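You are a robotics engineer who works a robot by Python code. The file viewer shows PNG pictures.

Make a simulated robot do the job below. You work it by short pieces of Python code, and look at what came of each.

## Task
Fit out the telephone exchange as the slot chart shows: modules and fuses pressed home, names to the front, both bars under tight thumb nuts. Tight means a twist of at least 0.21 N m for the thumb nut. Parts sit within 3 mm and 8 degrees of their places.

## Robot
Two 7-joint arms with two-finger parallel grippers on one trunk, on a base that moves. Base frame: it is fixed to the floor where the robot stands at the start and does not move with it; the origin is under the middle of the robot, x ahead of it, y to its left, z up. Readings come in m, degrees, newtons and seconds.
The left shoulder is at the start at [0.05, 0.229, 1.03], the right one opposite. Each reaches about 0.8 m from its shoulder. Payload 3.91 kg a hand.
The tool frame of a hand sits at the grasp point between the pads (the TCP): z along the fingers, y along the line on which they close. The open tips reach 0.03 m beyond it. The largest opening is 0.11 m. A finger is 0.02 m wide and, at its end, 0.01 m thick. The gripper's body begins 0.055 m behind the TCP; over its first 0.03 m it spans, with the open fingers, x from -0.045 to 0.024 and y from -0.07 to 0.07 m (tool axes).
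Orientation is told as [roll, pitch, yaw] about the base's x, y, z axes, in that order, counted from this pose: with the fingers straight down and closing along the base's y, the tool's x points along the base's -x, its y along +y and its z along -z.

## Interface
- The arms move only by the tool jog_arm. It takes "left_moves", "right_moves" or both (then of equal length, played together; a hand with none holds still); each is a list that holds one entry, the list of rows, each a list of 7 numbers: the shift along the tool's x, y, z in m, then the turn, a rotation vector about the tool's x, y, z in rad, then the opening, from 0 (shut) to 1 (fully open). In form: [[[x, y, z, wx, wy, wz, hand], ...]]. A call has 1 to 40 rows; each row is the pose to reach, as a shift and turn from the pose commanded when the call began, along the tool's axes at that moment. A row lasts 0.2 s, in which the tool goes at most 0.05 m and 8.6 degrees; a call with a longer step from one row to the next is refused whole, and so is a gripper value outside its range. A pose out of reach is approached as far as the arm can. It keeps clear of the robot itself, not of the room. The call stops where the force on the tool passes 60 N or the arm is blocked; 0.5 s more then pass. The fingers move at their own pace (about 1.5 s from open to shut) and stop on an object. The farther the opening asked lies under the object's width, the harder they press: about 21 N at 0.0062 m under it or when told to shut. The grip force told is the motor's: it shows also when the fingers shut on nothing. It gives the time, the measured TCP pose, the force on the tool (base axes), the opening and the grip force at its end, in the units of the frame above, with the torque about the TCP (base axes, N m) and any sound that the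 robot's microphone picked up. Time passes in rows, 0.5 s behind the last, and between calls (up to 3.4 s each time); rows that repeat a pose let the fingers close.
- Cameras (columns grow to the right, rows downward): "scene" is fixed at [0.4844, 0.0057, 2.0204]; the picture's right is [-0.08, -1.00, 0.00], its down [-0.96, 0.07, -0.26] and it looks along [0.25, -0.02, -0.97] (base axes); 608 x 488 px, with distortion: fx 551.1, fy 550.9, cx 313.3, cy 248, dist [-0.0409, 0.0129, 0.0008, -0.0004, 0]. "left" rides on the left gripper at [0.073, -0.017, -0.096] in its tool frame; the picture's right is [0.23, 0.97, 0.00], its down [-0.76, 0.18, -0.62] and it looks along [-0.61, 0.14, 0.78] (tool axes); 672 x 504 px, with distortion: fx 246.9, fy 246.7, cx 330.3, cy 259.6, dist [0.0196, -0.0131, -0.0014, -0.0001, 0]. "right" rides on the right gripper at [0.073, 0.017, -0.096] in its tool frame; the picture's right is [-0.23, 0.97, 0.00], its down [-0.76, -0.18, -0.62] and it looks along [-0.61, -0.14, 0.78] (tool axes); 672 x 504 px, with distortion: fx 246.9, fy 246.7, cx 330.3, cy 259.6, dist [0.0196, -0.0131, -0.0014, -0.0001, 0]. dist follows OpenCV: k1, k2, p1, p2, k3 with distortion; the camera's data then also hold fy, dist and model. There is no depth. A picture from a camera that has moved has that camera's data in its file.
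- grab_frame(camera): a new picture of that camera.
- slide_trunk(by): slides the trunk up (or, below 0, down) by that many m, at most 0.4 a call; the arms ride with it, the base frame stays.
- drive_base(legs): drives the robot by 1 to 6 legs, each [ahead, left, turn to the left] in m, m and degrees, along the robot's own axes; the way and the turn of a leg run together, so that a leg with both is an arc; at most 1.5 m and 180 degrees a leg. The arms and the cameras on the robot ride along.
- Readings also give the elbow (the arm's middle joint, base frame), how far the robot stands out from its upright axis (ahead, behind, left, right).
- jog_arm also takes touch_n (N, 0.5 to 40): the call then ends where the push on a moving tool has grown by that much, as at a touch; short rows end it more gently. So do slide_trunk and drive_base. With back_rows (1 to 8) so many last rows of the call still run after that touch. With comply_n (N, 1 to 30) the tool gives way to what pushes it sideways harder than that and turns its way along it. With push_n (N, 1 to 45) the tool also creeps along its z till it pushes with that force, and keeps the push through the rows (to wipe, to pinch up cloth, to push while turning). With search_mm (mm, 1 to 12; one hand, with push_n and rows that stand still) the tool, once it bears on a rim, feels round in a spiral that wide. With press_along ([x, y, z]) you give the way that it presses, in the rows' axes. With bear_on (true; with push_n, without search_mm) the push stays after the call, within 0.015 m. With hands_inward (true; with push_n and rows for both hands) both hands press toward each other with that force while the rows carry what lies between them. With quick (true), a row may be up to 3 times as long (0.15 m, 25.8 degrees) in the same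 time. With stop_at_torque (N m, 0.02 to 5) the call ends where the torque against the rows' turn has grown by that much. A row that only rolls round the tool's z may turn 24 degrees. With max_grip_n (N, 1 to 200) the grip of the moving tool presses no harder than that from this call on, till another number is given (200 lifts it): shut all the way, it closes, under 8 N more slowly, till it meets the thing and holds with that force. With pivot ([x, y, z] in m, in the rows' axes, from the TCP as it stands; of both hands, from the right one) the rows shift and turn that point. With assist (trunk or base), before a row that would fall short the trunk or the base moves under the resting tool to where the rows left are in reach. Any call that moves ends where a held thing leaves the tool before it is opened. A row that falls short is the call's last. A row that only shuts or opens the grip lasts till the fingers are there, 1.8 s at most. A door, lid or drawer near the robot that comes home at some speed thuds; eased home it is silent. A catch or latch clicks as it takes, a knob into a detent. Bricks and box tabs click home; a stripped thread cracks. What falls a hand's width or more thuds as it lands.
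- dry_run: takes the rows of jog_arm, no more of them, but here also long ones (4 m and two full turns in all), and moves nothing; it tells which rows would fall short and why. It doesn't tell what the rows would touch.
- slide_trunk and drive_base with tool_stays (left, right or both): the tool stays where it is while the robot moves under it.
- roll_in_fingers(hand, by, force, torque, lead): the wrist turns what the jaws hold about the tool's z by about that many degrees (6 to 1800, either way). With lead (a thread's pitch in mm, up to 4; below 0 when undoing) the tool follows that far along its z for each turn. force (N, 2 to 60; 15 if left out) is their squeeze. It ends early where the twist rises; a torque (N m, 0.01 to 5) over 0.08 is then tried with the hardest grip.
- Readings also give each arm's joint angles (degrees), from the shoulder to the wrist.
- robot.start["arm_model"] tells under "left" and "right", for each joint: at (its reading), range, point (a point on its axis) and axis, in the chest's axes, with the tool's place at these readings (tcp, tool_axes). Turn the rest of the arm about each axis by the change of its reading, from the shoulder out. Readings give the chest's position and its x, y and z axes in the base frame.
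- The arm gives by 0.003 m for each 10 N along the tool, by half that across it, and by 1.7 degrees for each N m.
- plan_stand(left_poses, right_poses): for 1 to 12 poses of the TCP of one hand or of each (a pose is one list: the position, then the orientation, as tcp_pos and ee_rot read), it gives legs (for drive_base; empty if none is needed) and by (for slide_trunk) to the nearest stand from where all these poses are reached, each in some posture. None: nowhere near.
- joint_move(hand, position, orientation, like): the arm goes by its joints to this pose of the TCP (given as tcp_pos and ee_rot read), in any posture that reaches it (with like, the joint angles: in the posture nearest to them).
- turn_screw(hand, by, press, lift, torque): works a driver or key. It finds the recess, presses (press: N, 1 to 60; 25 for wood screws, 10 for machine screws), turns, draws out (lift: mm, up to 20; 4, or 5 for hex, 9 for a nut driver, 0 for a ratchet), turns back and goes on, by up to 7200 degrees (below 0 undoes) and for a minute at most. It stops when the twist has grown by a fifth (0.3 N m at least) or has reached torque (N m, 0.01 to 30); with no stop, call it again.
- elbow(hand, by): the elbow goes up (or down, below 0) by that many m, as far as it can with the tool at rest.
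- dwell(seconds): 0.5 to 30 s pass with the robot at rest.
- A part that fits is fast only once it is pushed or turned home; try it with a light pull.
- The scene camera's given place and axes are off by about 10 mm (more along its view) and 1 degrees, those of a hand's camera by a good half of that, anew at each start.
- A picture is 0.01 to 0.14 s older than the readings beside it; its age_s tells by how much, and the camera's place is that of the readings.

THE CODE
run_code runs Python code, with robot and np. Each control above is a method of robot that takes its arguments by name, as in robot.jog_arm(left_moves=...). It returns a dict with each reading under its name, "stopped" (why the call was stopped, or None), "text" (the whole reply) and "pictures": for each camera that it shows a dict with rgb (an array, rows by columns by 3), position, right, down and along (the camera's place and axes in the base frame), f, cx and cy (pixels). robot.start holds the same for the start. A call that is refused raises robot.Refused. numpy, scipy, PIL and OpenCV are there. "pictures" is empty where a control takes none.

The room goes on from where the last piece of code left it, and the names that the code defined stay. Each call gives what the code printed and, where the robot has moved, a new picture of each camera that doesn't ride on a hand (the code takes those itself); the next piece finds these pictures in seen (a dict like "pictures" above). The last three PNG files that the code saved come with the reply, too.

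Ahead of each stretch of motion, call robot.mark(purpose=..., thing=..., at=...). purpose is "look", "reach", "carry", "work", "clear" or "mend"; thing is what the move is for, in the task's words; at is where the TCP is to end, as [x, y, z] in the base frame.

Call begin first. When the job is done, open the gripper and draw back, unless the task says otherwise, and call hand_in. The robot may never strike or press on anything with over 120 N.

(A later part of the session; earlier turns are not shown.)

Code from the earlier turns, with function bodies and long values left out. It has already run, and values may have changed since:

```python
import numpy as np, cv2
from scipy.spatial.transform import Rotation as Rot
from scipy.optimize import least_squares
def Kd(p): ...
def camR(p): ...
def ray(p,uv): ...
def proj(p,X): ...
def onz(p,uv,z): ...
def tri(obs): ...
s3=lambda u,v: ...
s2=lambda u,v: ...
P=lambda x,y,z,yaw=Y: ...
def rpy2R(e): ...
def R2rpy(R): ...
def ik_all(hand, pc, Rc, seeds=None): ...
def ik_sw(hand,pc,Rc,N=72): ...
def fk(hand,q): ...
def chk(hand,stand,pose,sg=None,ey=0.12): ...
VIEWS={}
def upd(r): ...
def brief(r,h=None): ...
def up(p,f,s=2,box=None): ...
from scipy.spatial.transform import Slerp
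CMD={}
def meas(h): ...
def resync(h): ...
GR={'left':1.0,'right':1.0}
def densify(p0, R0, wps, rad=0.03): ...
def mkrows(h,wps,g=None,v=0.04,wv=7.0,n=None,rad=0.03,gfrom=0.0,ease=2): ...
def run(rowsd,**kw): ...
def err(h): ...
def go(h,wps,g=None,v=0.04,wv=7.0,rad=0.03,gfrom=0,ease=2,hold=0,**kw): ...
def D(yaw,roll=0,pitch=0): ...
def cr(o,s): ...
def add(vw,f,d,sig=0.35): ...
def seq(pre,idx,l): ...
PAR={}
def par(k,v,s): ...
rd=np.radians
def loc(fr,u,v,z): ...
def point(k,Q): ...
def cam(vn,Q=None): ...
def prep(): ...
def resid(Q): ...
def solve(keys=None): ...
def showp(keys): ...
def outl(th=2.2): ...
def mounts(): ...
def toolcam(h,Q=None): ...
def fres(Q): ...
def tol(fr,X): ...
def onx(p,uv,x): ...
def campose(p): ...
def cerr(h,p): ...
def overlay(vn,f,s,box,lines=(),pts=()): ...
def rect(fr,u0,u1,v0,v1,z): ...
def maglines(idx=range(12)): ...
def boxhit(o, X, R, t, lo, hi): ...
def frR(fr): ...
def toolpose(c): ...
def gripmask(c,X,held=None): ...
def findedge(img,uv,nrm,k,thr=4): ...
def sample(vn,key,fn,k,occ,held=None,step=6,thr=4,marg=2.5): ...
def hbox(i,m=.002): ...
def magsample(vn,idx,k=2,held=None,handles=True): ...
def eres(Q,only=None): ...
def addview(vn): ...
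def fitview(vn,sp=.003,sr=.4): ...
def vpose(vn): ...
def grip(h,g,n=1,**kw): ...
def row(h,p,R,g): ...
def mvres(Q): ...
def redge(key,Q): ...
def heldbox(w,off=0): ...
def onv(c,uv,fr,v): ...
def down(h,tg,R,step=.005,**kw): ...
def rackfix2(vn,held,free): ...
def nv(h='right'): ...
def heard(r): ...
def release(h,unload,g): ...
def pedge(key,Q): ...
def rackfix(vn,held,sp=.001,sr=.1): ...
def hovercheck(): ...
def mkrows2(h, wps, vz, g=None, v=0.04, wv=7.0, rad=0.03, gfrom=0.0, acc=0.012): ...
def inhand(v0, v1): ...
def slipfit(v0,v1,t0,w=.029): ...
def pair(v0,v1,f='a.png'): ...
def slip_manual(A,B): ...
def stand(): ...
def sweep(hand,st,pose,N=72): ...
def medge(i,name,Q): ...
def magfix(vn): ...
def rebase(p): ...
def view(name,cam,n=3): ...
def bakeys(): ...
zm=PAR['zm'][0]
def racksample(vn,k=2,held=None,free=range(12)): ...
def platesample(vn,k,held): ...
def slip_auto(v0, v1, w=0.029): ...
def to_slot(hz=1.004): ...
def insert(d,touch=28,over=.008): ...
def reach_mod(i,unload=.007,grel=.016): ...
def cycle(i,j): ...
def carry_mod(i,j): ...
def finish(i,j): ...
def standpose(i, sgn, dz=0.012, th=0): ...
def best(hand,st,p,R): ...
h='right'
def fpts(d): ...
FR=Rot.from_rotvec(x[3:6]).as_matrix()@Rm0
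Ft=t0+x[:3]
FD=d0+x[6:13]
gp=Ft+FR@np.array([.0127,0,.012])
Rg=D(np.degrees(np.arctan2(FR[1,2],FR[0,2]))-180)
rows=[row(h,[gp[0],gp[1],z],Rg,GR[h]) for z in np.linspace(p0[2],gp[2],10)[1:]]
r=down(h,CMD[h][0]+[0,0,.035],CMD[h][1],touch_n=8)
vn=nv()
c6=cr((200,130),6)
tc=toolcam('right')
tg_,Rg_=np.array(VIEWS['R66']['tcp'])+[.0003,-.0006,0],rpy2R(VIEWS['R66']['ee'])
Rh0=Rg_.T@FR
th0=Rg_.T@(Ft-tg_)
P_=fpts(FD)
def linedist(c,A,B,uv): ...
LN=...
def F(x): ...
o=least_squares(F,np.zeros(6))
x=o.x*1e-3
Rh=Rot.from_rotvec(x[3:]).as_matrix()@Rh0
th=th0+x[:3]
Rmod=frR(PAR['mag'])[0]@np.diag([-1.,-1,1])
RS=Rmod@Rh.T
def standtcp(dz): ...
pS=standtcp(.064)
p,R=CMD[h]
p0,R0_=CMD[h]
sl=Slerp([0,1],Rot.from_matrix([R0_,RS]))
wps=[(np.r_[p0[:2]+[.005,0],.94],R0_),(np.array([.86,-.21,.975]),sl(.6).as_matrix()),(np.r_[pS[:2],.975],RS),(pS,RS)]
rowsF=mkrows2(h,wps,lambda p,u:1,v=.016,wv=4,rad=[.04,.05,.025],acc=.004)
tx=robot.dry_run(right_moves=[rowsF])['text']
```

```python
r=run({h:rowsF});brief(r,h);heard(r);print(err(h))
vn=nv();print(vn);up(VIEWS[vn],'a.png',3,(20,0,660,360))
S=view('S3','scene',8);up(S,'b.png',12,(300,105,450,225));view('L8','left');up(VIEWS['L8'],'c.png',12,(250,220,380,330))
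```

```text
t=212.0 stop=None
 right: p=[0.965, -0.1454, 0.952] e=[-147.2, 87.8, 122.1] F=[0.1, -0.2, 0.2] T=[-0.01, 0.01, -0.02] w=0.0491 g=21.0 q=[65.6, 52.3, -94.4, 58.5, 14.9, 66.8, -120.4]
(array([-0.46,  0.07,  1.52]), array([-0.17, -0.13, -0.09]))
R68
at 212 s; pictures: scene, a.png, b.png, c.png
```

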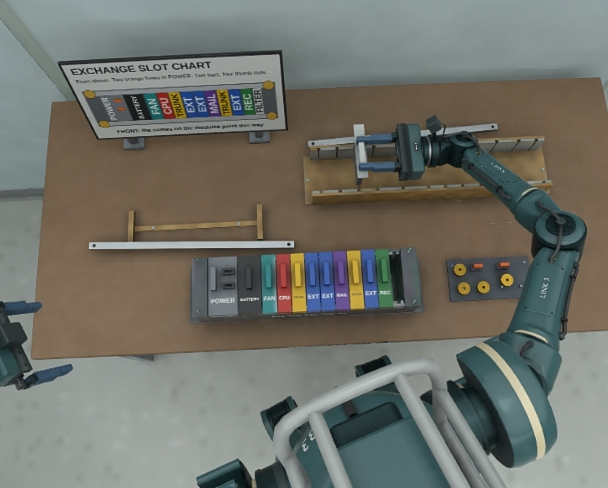

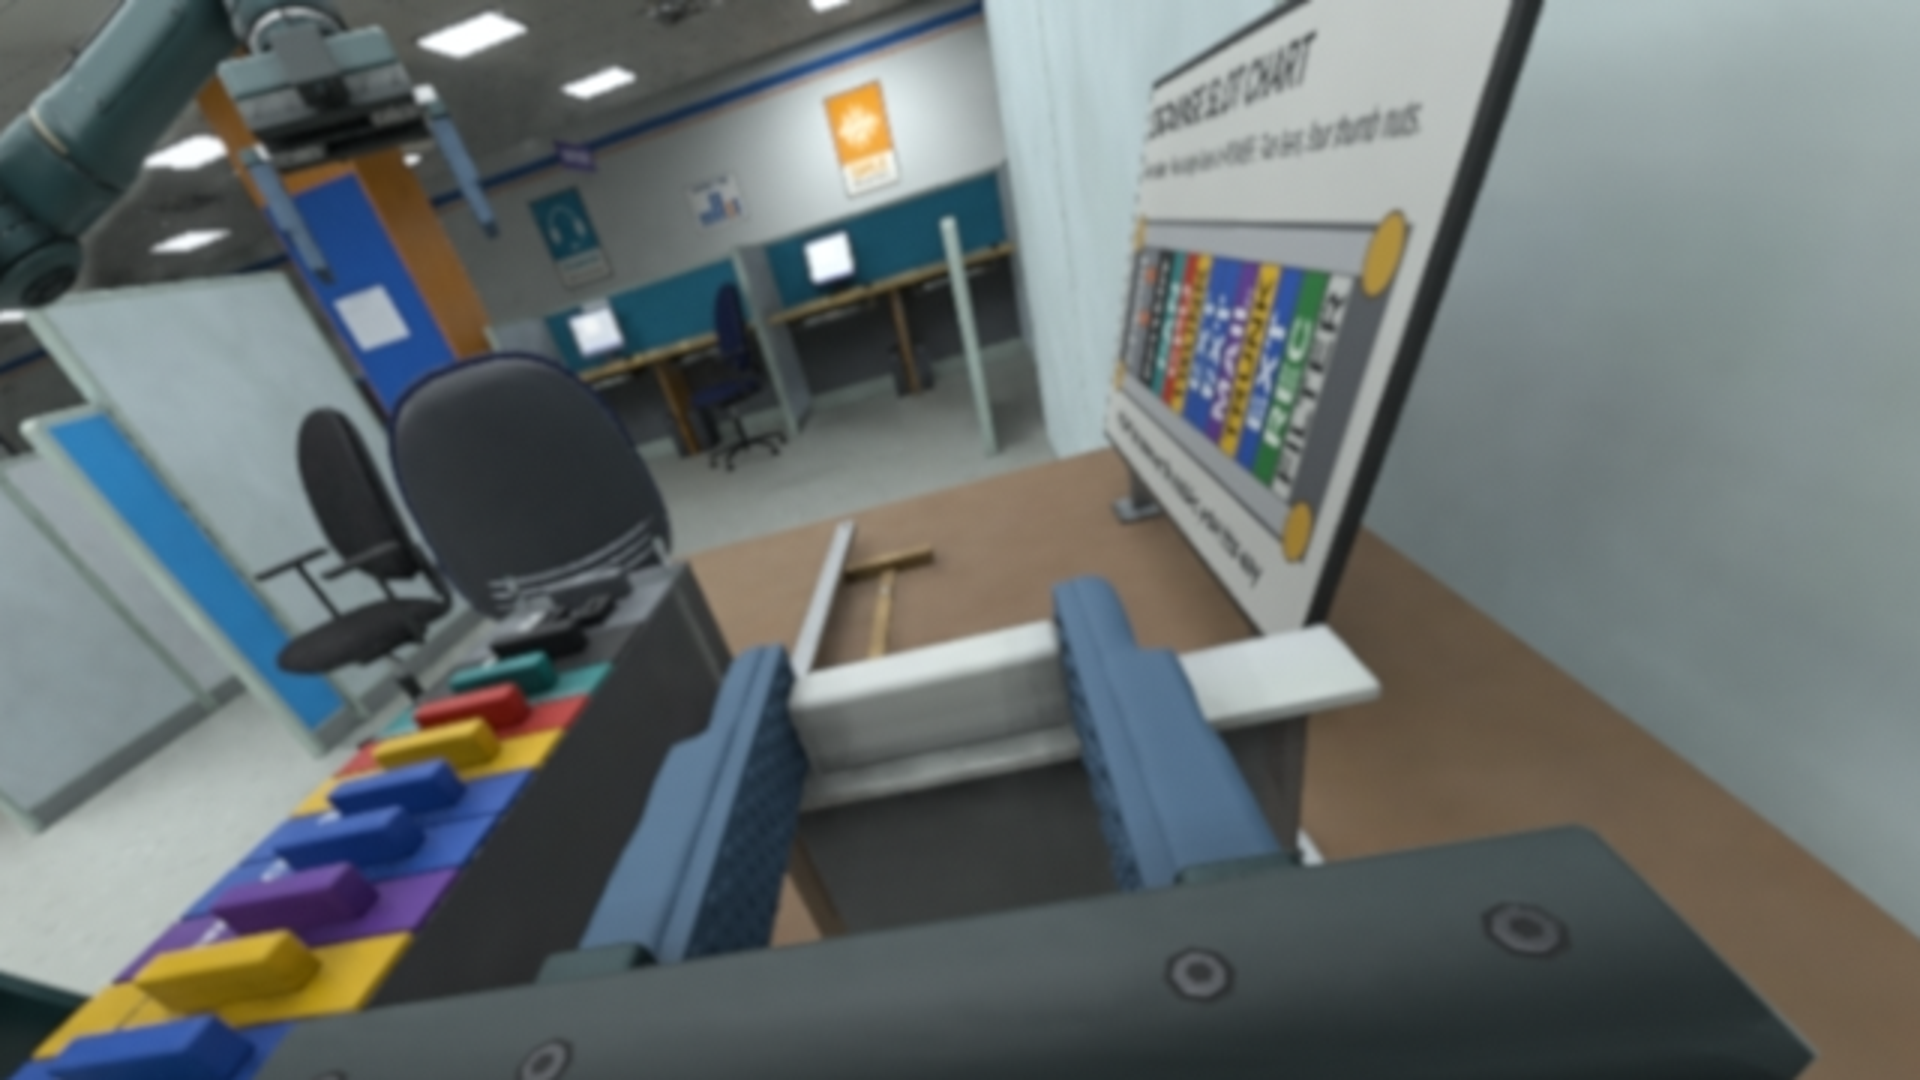

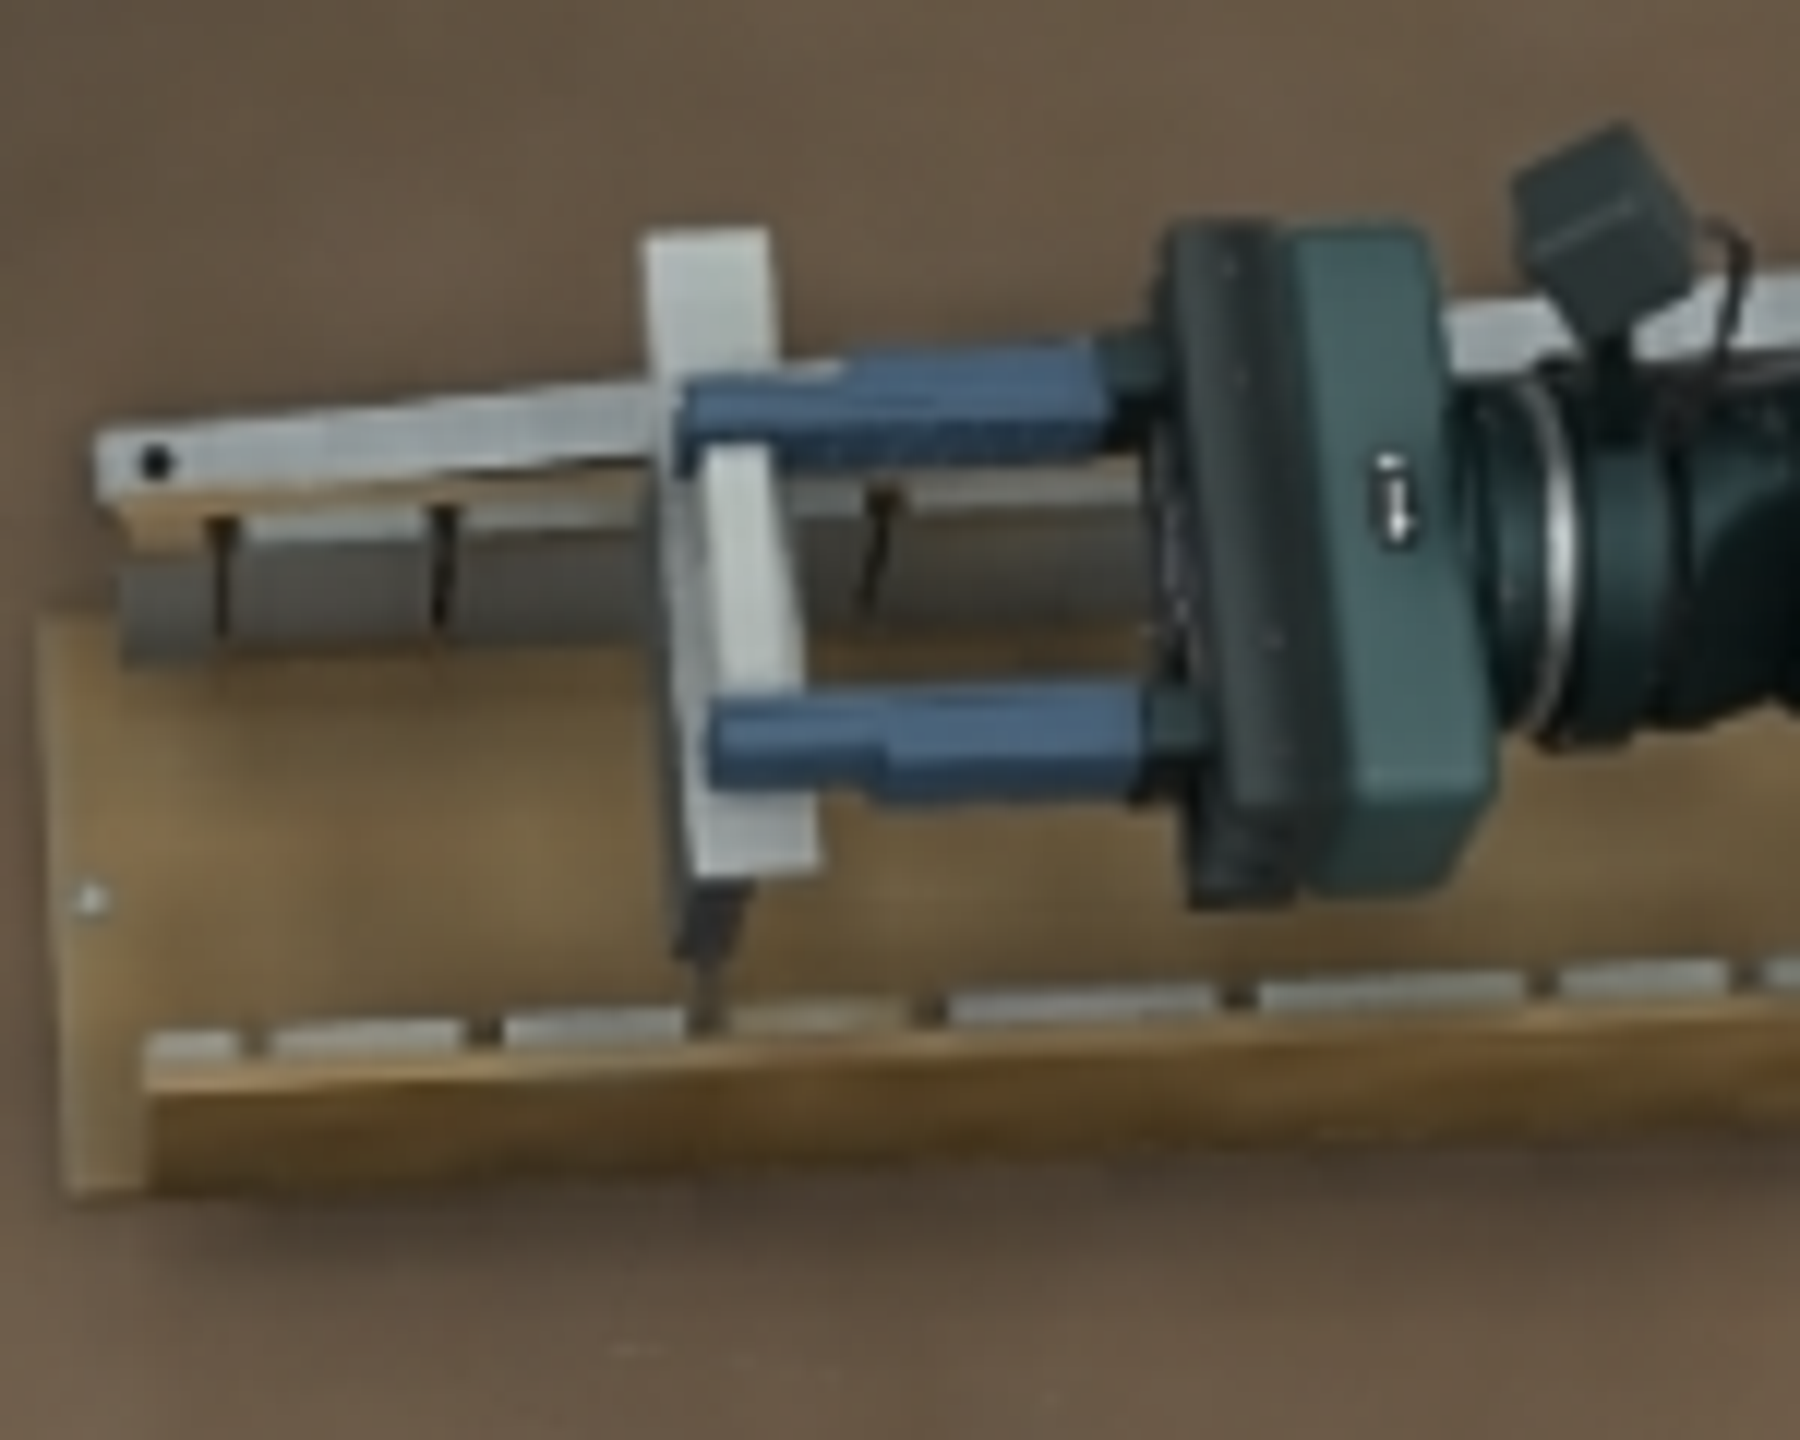

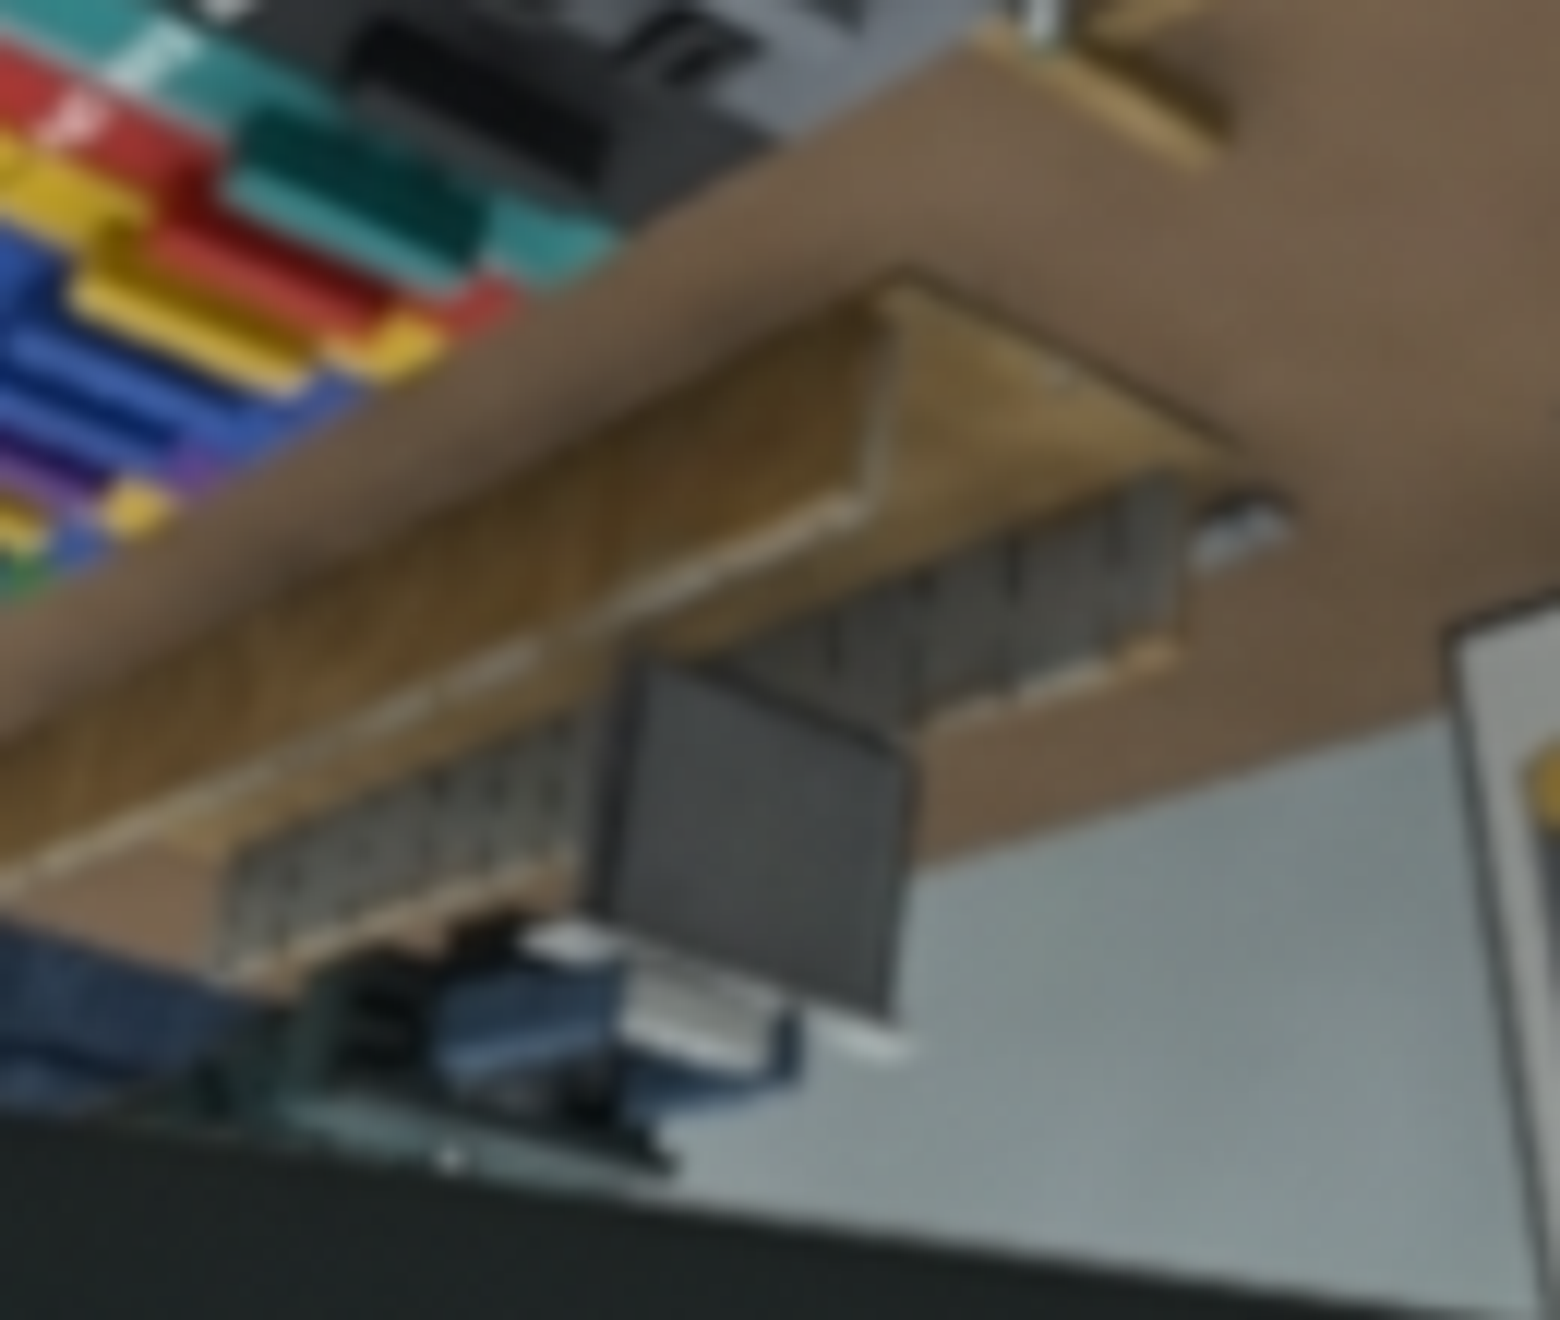

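```python
t,R=meas(h);Rw=R@Rh;tw=t+R@th
print(tol(PAR['mag'],tw)-[0,PAR['mv'][2],zm],tol(PAR['mag'],tw+Rw@[0,0,-.088])-[0,PAR['mv'][2],.838])
def mp(*a): return tw+Rw@np.array(a,float)
L=[(mp(-.062,-.012,0),mp(-.062,.012,0)),(mp(.062,-.012,0),mp(.062,.012,0)),(mp(-.062,-.012,0),mp(.062,-.012,0)),(mp(-.062,.012,0),mp(.062,.012,0)),
 (mp(.055,0,0),mp(.055,0,-.084)),(mp(-.055,0,0),mp(-.055,0,-.084)),(mp(-.051,0,-.088),mp(.051,0,-.088)),(mp(.0457,-.006,-.081),mp(.0457,.006,-.081)),(mp(.0457,-.006,0),mp(.0457,-.006,-.081)),(mp(.0457,-.006,-.081),mp(-.0457,-.006,-.081))]
N=[loc(PAR['mag'],s*.0526,PAR['mv'][k],.838) for s in(-1,1) for k in range(5)]
overlay('S3','a.png',20,(335,115,395,205),L,N);overlay('L8','b.png',20,(280,255,345,320),L,N)
```

```text
[[-0.0004  0.      0.0655]] [[-0.0002 -0.0003  0.0142]]
at 212 s; pictures: a.png, b.png
```

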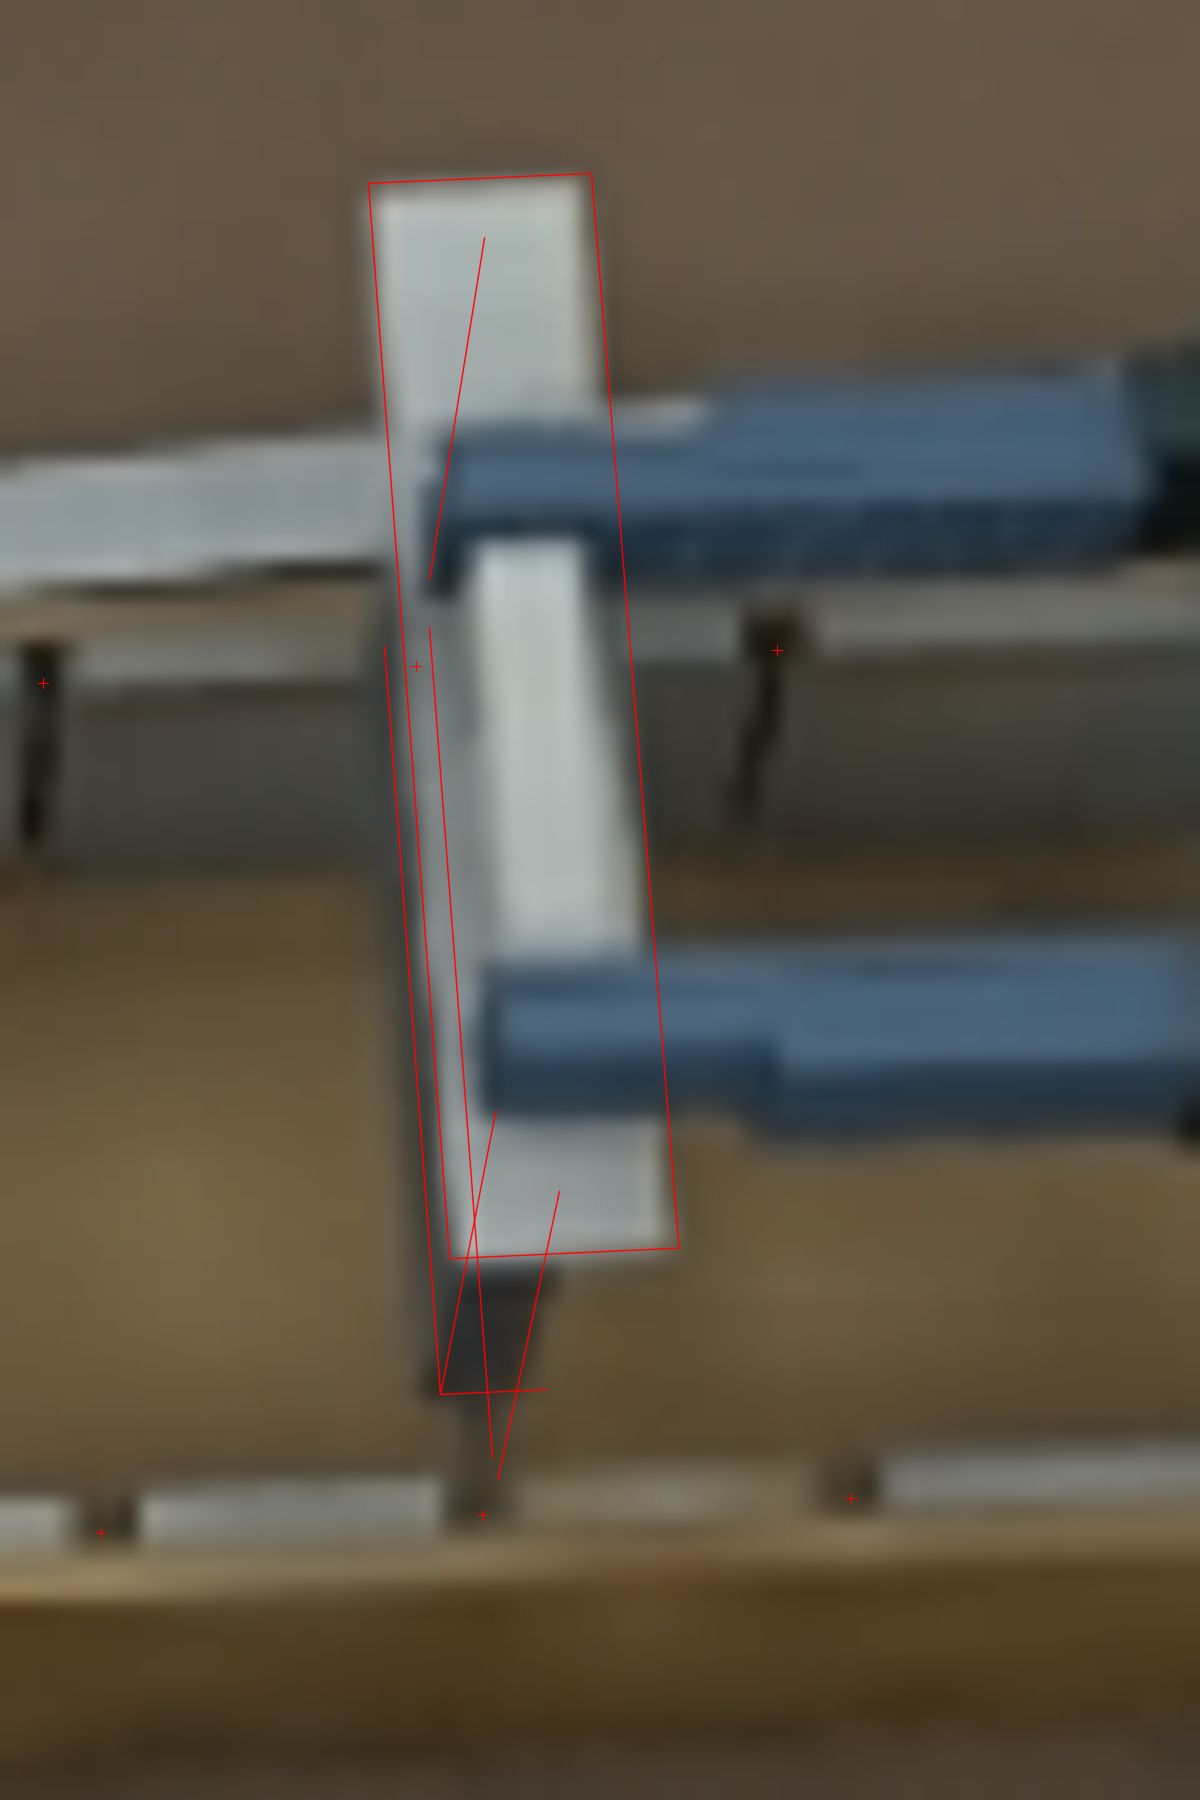

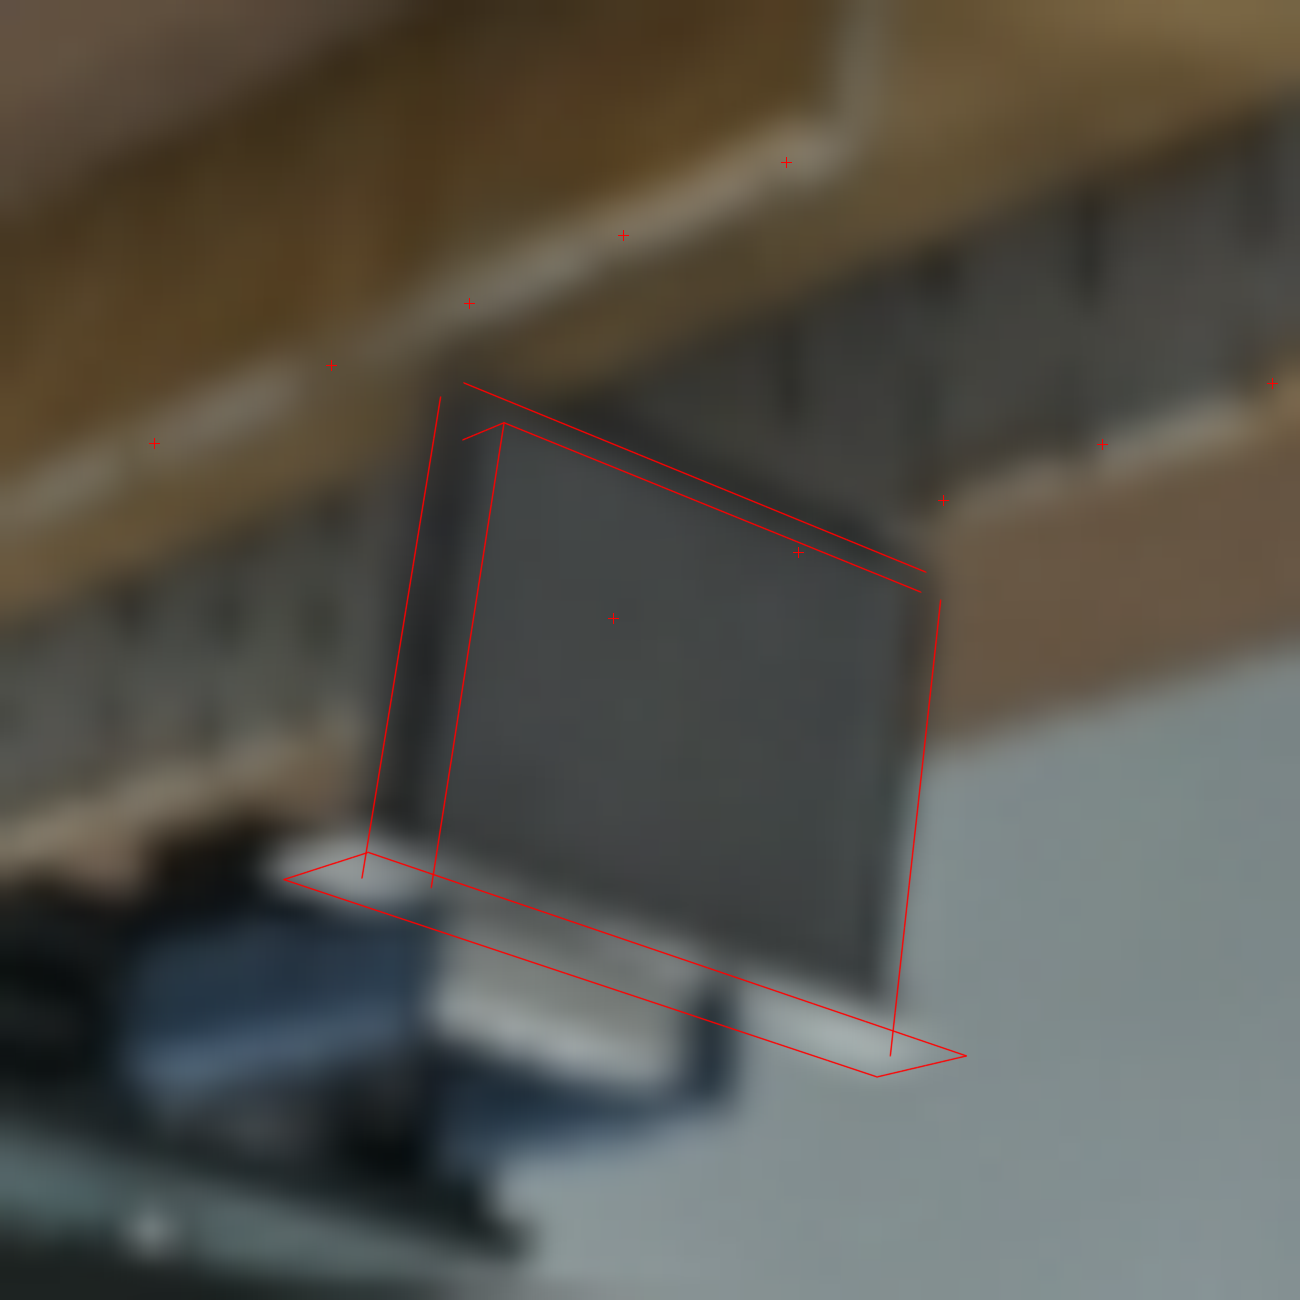

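```python
import inspect
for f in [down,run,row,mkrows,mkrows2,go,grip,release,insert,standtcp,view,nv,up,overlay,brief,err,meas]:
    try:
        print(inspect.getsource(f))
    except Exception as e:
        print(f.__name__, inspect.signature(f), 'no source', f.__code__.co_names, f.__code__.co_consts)
print(CMD, GR)
print(meas('right'))
print(standtcp(0.0), standtcp(0.012))
print(Rh,th,RS)
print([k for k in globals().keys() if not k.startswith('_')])
```

```text
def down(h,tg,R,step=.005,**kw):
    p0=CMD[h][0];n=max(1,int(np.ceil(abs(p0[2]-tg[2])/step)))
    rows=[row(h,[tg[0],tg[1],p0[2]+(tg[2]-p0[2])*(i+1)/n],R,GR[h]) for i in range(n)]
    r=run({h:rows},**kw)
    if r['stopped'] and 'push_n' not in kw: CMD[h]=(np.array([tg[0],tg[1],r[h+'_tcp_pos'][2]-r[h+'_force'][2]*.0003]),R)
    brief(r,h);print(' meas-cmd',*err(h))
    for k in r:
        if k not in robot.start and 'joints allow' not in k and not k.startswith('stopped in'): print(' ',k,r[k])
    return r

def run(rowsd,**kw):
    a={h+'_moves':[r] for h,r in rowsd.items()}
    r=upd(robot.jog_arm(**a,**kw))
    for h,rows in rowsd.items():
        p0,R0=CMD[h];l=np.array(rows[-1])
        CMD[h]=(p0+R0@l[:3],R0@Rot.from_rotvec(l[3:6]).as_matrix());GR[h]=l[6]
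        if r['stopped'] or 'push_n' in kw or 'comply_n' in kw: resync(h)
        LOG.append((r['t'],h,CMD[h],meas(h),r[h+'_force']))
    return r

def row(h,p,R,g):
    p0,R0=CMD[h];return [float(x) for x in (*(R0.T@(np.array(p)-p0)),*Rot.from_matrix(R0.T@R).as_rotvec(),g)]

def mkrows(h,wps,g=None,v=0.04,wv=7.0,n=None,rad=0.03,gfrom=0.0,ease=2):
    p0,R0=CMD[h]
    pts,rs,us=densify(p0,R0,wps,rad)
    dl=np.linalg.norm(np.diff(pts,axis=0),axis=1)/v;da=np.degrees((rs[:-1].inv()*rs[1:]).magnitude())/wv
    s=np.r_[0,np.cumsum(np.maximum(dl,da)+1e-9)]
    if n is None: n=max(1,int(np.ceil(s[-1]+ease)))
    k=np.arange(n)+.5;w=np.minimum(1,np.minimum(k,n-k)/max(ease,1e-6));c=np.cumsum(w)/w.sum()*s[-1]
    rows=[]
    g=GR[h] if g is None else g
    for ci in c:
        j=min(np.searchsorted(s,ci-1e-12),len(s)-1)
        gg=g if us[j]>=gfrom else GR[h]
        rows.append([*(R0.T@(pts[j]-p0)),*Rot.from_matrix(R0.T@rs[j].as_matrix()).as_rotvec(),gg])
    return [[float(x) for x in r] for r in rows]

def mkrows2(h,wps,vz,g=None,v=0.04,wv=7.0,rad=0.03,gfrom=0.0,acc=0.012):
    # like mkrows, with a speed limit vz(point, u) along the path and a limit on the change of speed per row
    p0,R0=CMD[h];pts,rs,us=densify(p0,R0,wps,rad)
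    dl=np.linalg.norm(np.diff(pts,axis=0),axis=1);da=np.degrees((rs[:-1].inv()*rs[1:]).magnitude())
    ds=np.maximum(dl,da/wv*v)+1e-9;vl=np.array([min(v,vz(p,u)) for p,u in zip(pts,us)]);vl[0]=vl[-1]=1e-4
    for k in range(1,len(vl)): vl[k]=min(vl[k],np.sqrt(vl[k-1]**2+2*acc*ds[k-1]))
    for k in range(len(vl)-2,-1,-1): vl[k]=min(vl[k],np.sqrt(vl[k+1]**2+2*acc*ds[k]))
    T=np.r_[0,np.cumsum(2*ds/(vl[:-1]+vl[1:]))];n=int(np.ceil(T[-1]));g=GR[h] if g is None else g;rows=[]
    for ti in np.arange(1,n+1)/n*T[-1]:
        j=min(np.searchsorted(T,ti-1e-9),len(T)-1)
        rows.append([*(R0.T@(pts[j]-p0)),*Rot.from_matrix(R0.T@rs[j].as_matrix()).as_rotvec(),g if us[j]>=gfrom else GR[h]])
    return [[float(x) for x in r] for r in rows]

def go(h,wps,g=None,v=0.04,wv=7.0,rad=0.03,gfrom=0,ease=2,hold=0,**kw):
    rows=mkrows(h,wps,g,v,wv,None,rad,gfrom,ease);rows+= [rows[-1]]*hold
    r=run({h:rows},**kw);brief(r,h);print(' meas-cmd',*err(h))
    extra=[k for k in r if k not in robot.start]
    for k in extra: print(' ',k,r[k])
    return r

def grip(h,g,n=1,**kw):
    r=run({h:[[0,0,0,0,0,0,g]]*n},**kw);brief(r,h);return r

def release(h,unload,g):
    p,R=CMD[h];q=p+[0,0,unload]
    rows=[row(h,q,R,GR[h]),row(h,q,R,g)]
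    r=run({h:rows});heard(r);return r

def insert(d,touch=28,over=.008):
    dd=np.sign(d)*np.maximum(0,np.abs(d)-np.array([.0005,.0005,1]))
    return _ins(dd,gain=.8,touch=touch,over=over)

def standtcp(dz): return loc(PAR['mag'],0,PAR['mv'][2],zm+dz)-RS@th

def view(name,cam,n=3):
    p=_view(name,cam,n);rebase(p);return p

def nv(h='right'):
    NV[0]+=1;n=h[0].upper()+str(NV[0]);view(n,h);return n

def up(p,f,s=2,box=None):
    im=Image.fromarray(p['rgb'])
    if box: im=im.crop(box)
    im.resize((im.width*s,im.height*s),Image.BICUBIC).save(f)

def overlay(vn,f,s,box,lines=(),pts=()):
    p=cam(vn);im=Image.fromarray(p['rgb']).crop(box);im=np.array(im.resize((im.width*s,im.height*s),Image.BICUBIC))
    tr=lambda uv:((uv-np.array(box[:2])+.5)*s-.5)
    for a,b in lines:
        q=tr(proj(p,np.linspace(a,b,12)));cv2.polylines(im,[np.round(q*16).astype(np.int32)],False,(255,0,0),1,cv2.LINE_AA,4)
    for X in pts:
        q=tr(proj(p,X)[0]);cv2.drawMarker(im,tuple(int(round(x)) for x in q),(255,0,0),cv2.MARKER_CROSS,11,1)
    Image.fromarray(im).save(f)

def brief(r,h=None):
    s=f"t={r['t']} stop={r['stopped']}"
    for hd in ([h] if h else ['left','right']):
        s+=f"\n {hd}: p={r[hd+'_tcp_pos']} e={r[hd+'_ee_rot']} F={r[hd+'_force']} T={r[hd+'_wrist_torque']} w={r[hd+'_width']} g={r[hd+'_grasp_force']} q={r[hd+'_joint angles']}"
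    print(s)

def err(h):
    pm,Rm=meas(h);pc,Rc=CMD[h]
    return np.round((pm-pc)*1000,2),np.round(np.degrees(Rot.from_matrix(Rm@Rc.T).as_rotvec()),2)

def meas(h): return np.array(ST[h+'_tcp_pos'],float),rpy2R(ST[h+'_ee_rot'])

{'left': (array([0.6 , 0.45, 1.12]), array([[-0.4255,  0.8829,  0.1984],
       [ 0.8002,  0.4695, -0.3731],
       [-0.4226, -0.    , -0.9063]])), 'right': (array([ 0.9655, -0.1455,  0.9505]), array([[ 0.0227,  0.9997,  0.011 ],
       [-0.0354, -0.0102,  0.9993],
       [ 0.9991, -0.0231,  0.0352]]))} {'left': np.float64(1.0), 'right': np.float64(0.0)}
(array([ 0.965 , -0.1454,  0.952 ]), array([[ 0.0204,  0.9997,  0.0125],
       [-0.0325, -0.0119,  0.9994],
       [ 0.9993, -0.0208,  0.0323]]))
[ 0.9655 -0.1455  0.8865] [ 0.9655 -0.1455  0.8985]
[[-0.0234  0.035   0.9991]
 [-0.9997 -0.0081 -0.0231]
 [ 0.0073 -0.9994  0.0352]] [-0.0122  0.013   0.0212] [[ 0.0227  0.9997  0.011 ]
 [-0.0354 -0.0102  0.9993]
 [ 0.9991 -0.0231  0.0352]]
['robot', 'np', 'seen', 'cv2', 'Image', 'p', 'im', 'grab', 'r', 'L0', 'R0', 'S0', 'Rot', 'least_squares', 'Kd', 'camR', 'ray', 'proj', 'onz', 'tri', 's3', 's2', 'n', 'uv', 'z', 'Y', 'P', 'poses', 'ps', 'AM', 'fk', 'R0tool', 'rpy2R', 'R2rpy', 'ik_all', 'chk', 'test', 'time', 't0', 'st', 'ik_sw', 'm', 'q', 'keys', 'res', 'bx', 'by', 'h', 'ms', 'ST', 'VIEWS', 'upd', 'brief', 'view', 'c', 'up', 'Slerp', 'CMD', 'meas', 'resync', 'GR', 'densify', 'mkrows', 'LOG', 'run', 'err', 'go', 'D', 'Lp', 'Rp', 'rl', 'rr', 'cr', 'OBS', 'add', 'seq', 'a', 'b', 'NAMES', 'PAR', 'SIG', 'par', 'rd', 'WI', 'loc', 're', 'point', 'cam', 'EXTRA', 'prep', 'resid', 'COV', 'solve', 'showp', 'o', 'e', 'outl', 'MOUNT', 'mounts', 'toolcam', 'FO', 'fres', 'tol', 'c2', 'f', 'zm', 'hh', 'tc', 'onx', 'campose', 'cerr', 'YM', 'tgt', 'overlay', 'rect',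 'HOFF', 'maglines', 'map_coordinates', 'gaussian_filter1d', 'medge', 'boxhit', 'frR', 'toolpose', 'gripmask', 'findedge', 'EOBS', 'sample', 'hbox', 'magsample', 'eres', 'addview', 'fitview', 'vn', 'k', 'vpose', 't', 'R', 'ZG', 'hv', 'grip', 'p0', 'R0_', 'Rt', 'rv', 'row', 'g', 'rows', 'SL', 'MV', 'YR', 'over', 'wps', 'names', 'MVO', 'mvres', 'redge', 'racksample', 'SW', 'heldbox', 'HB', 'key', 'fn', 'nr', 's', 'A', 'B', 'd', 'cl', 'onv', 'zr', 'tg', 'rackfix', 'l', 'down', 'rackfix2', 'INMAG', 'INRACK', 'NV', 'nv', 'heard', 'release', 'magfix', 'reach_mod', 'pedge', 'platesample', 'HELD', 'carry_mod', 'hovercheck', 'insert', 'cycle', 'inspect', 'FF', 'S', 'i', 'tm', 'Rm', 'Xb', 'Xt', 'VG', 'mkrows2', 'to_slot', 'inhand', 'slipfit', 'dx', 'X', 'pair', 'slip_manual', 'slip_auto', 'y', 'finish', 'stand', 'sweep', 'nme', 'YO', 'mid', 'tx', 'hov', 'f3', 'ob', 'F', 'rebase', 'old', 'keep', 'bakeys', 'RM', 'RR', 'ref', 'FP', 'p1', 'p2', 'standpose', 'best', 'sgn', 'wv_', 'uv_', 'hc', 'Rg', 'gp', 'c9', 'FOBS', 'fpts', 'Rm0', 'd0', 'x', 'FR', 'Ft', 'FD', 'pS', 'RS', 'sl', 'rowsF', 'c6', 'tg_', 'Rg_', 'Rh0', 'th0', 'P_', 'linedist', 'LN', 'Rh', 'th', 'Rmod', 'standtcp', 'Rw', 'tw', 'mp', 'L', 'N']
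at 212 s; pictures: none, as the robot has not moved
```

```python
view('S4','scene');vn=nv('right');print(vn)
up(VIEWS['S4'],'s.png',3)
up(VIEWS[vn],'r.png',2)
p=cam('S4');c=proj(p,[0.975,-0.14,0.86])[0];print(c)
box=(int(c[0]-60),int(c[1]-50),int(c[0]+60),int(c[1]+50))
up(VIEWS['S4'],'s2.png',10,box)
print(PAR['mv'],PAR['mag'])
```

```text
R69
[364.8911 165.925 ]
[ 0.2622  0.2194  0.176   0.134   0.0761  0.0183 -0.0207 -0.0598 -0.1016 -0.1536 -0.2057 -0.2476] [ 0.9752 -0.3    -0.0183]
at 212 s; pictures: s.png, r.png, s2.png
```

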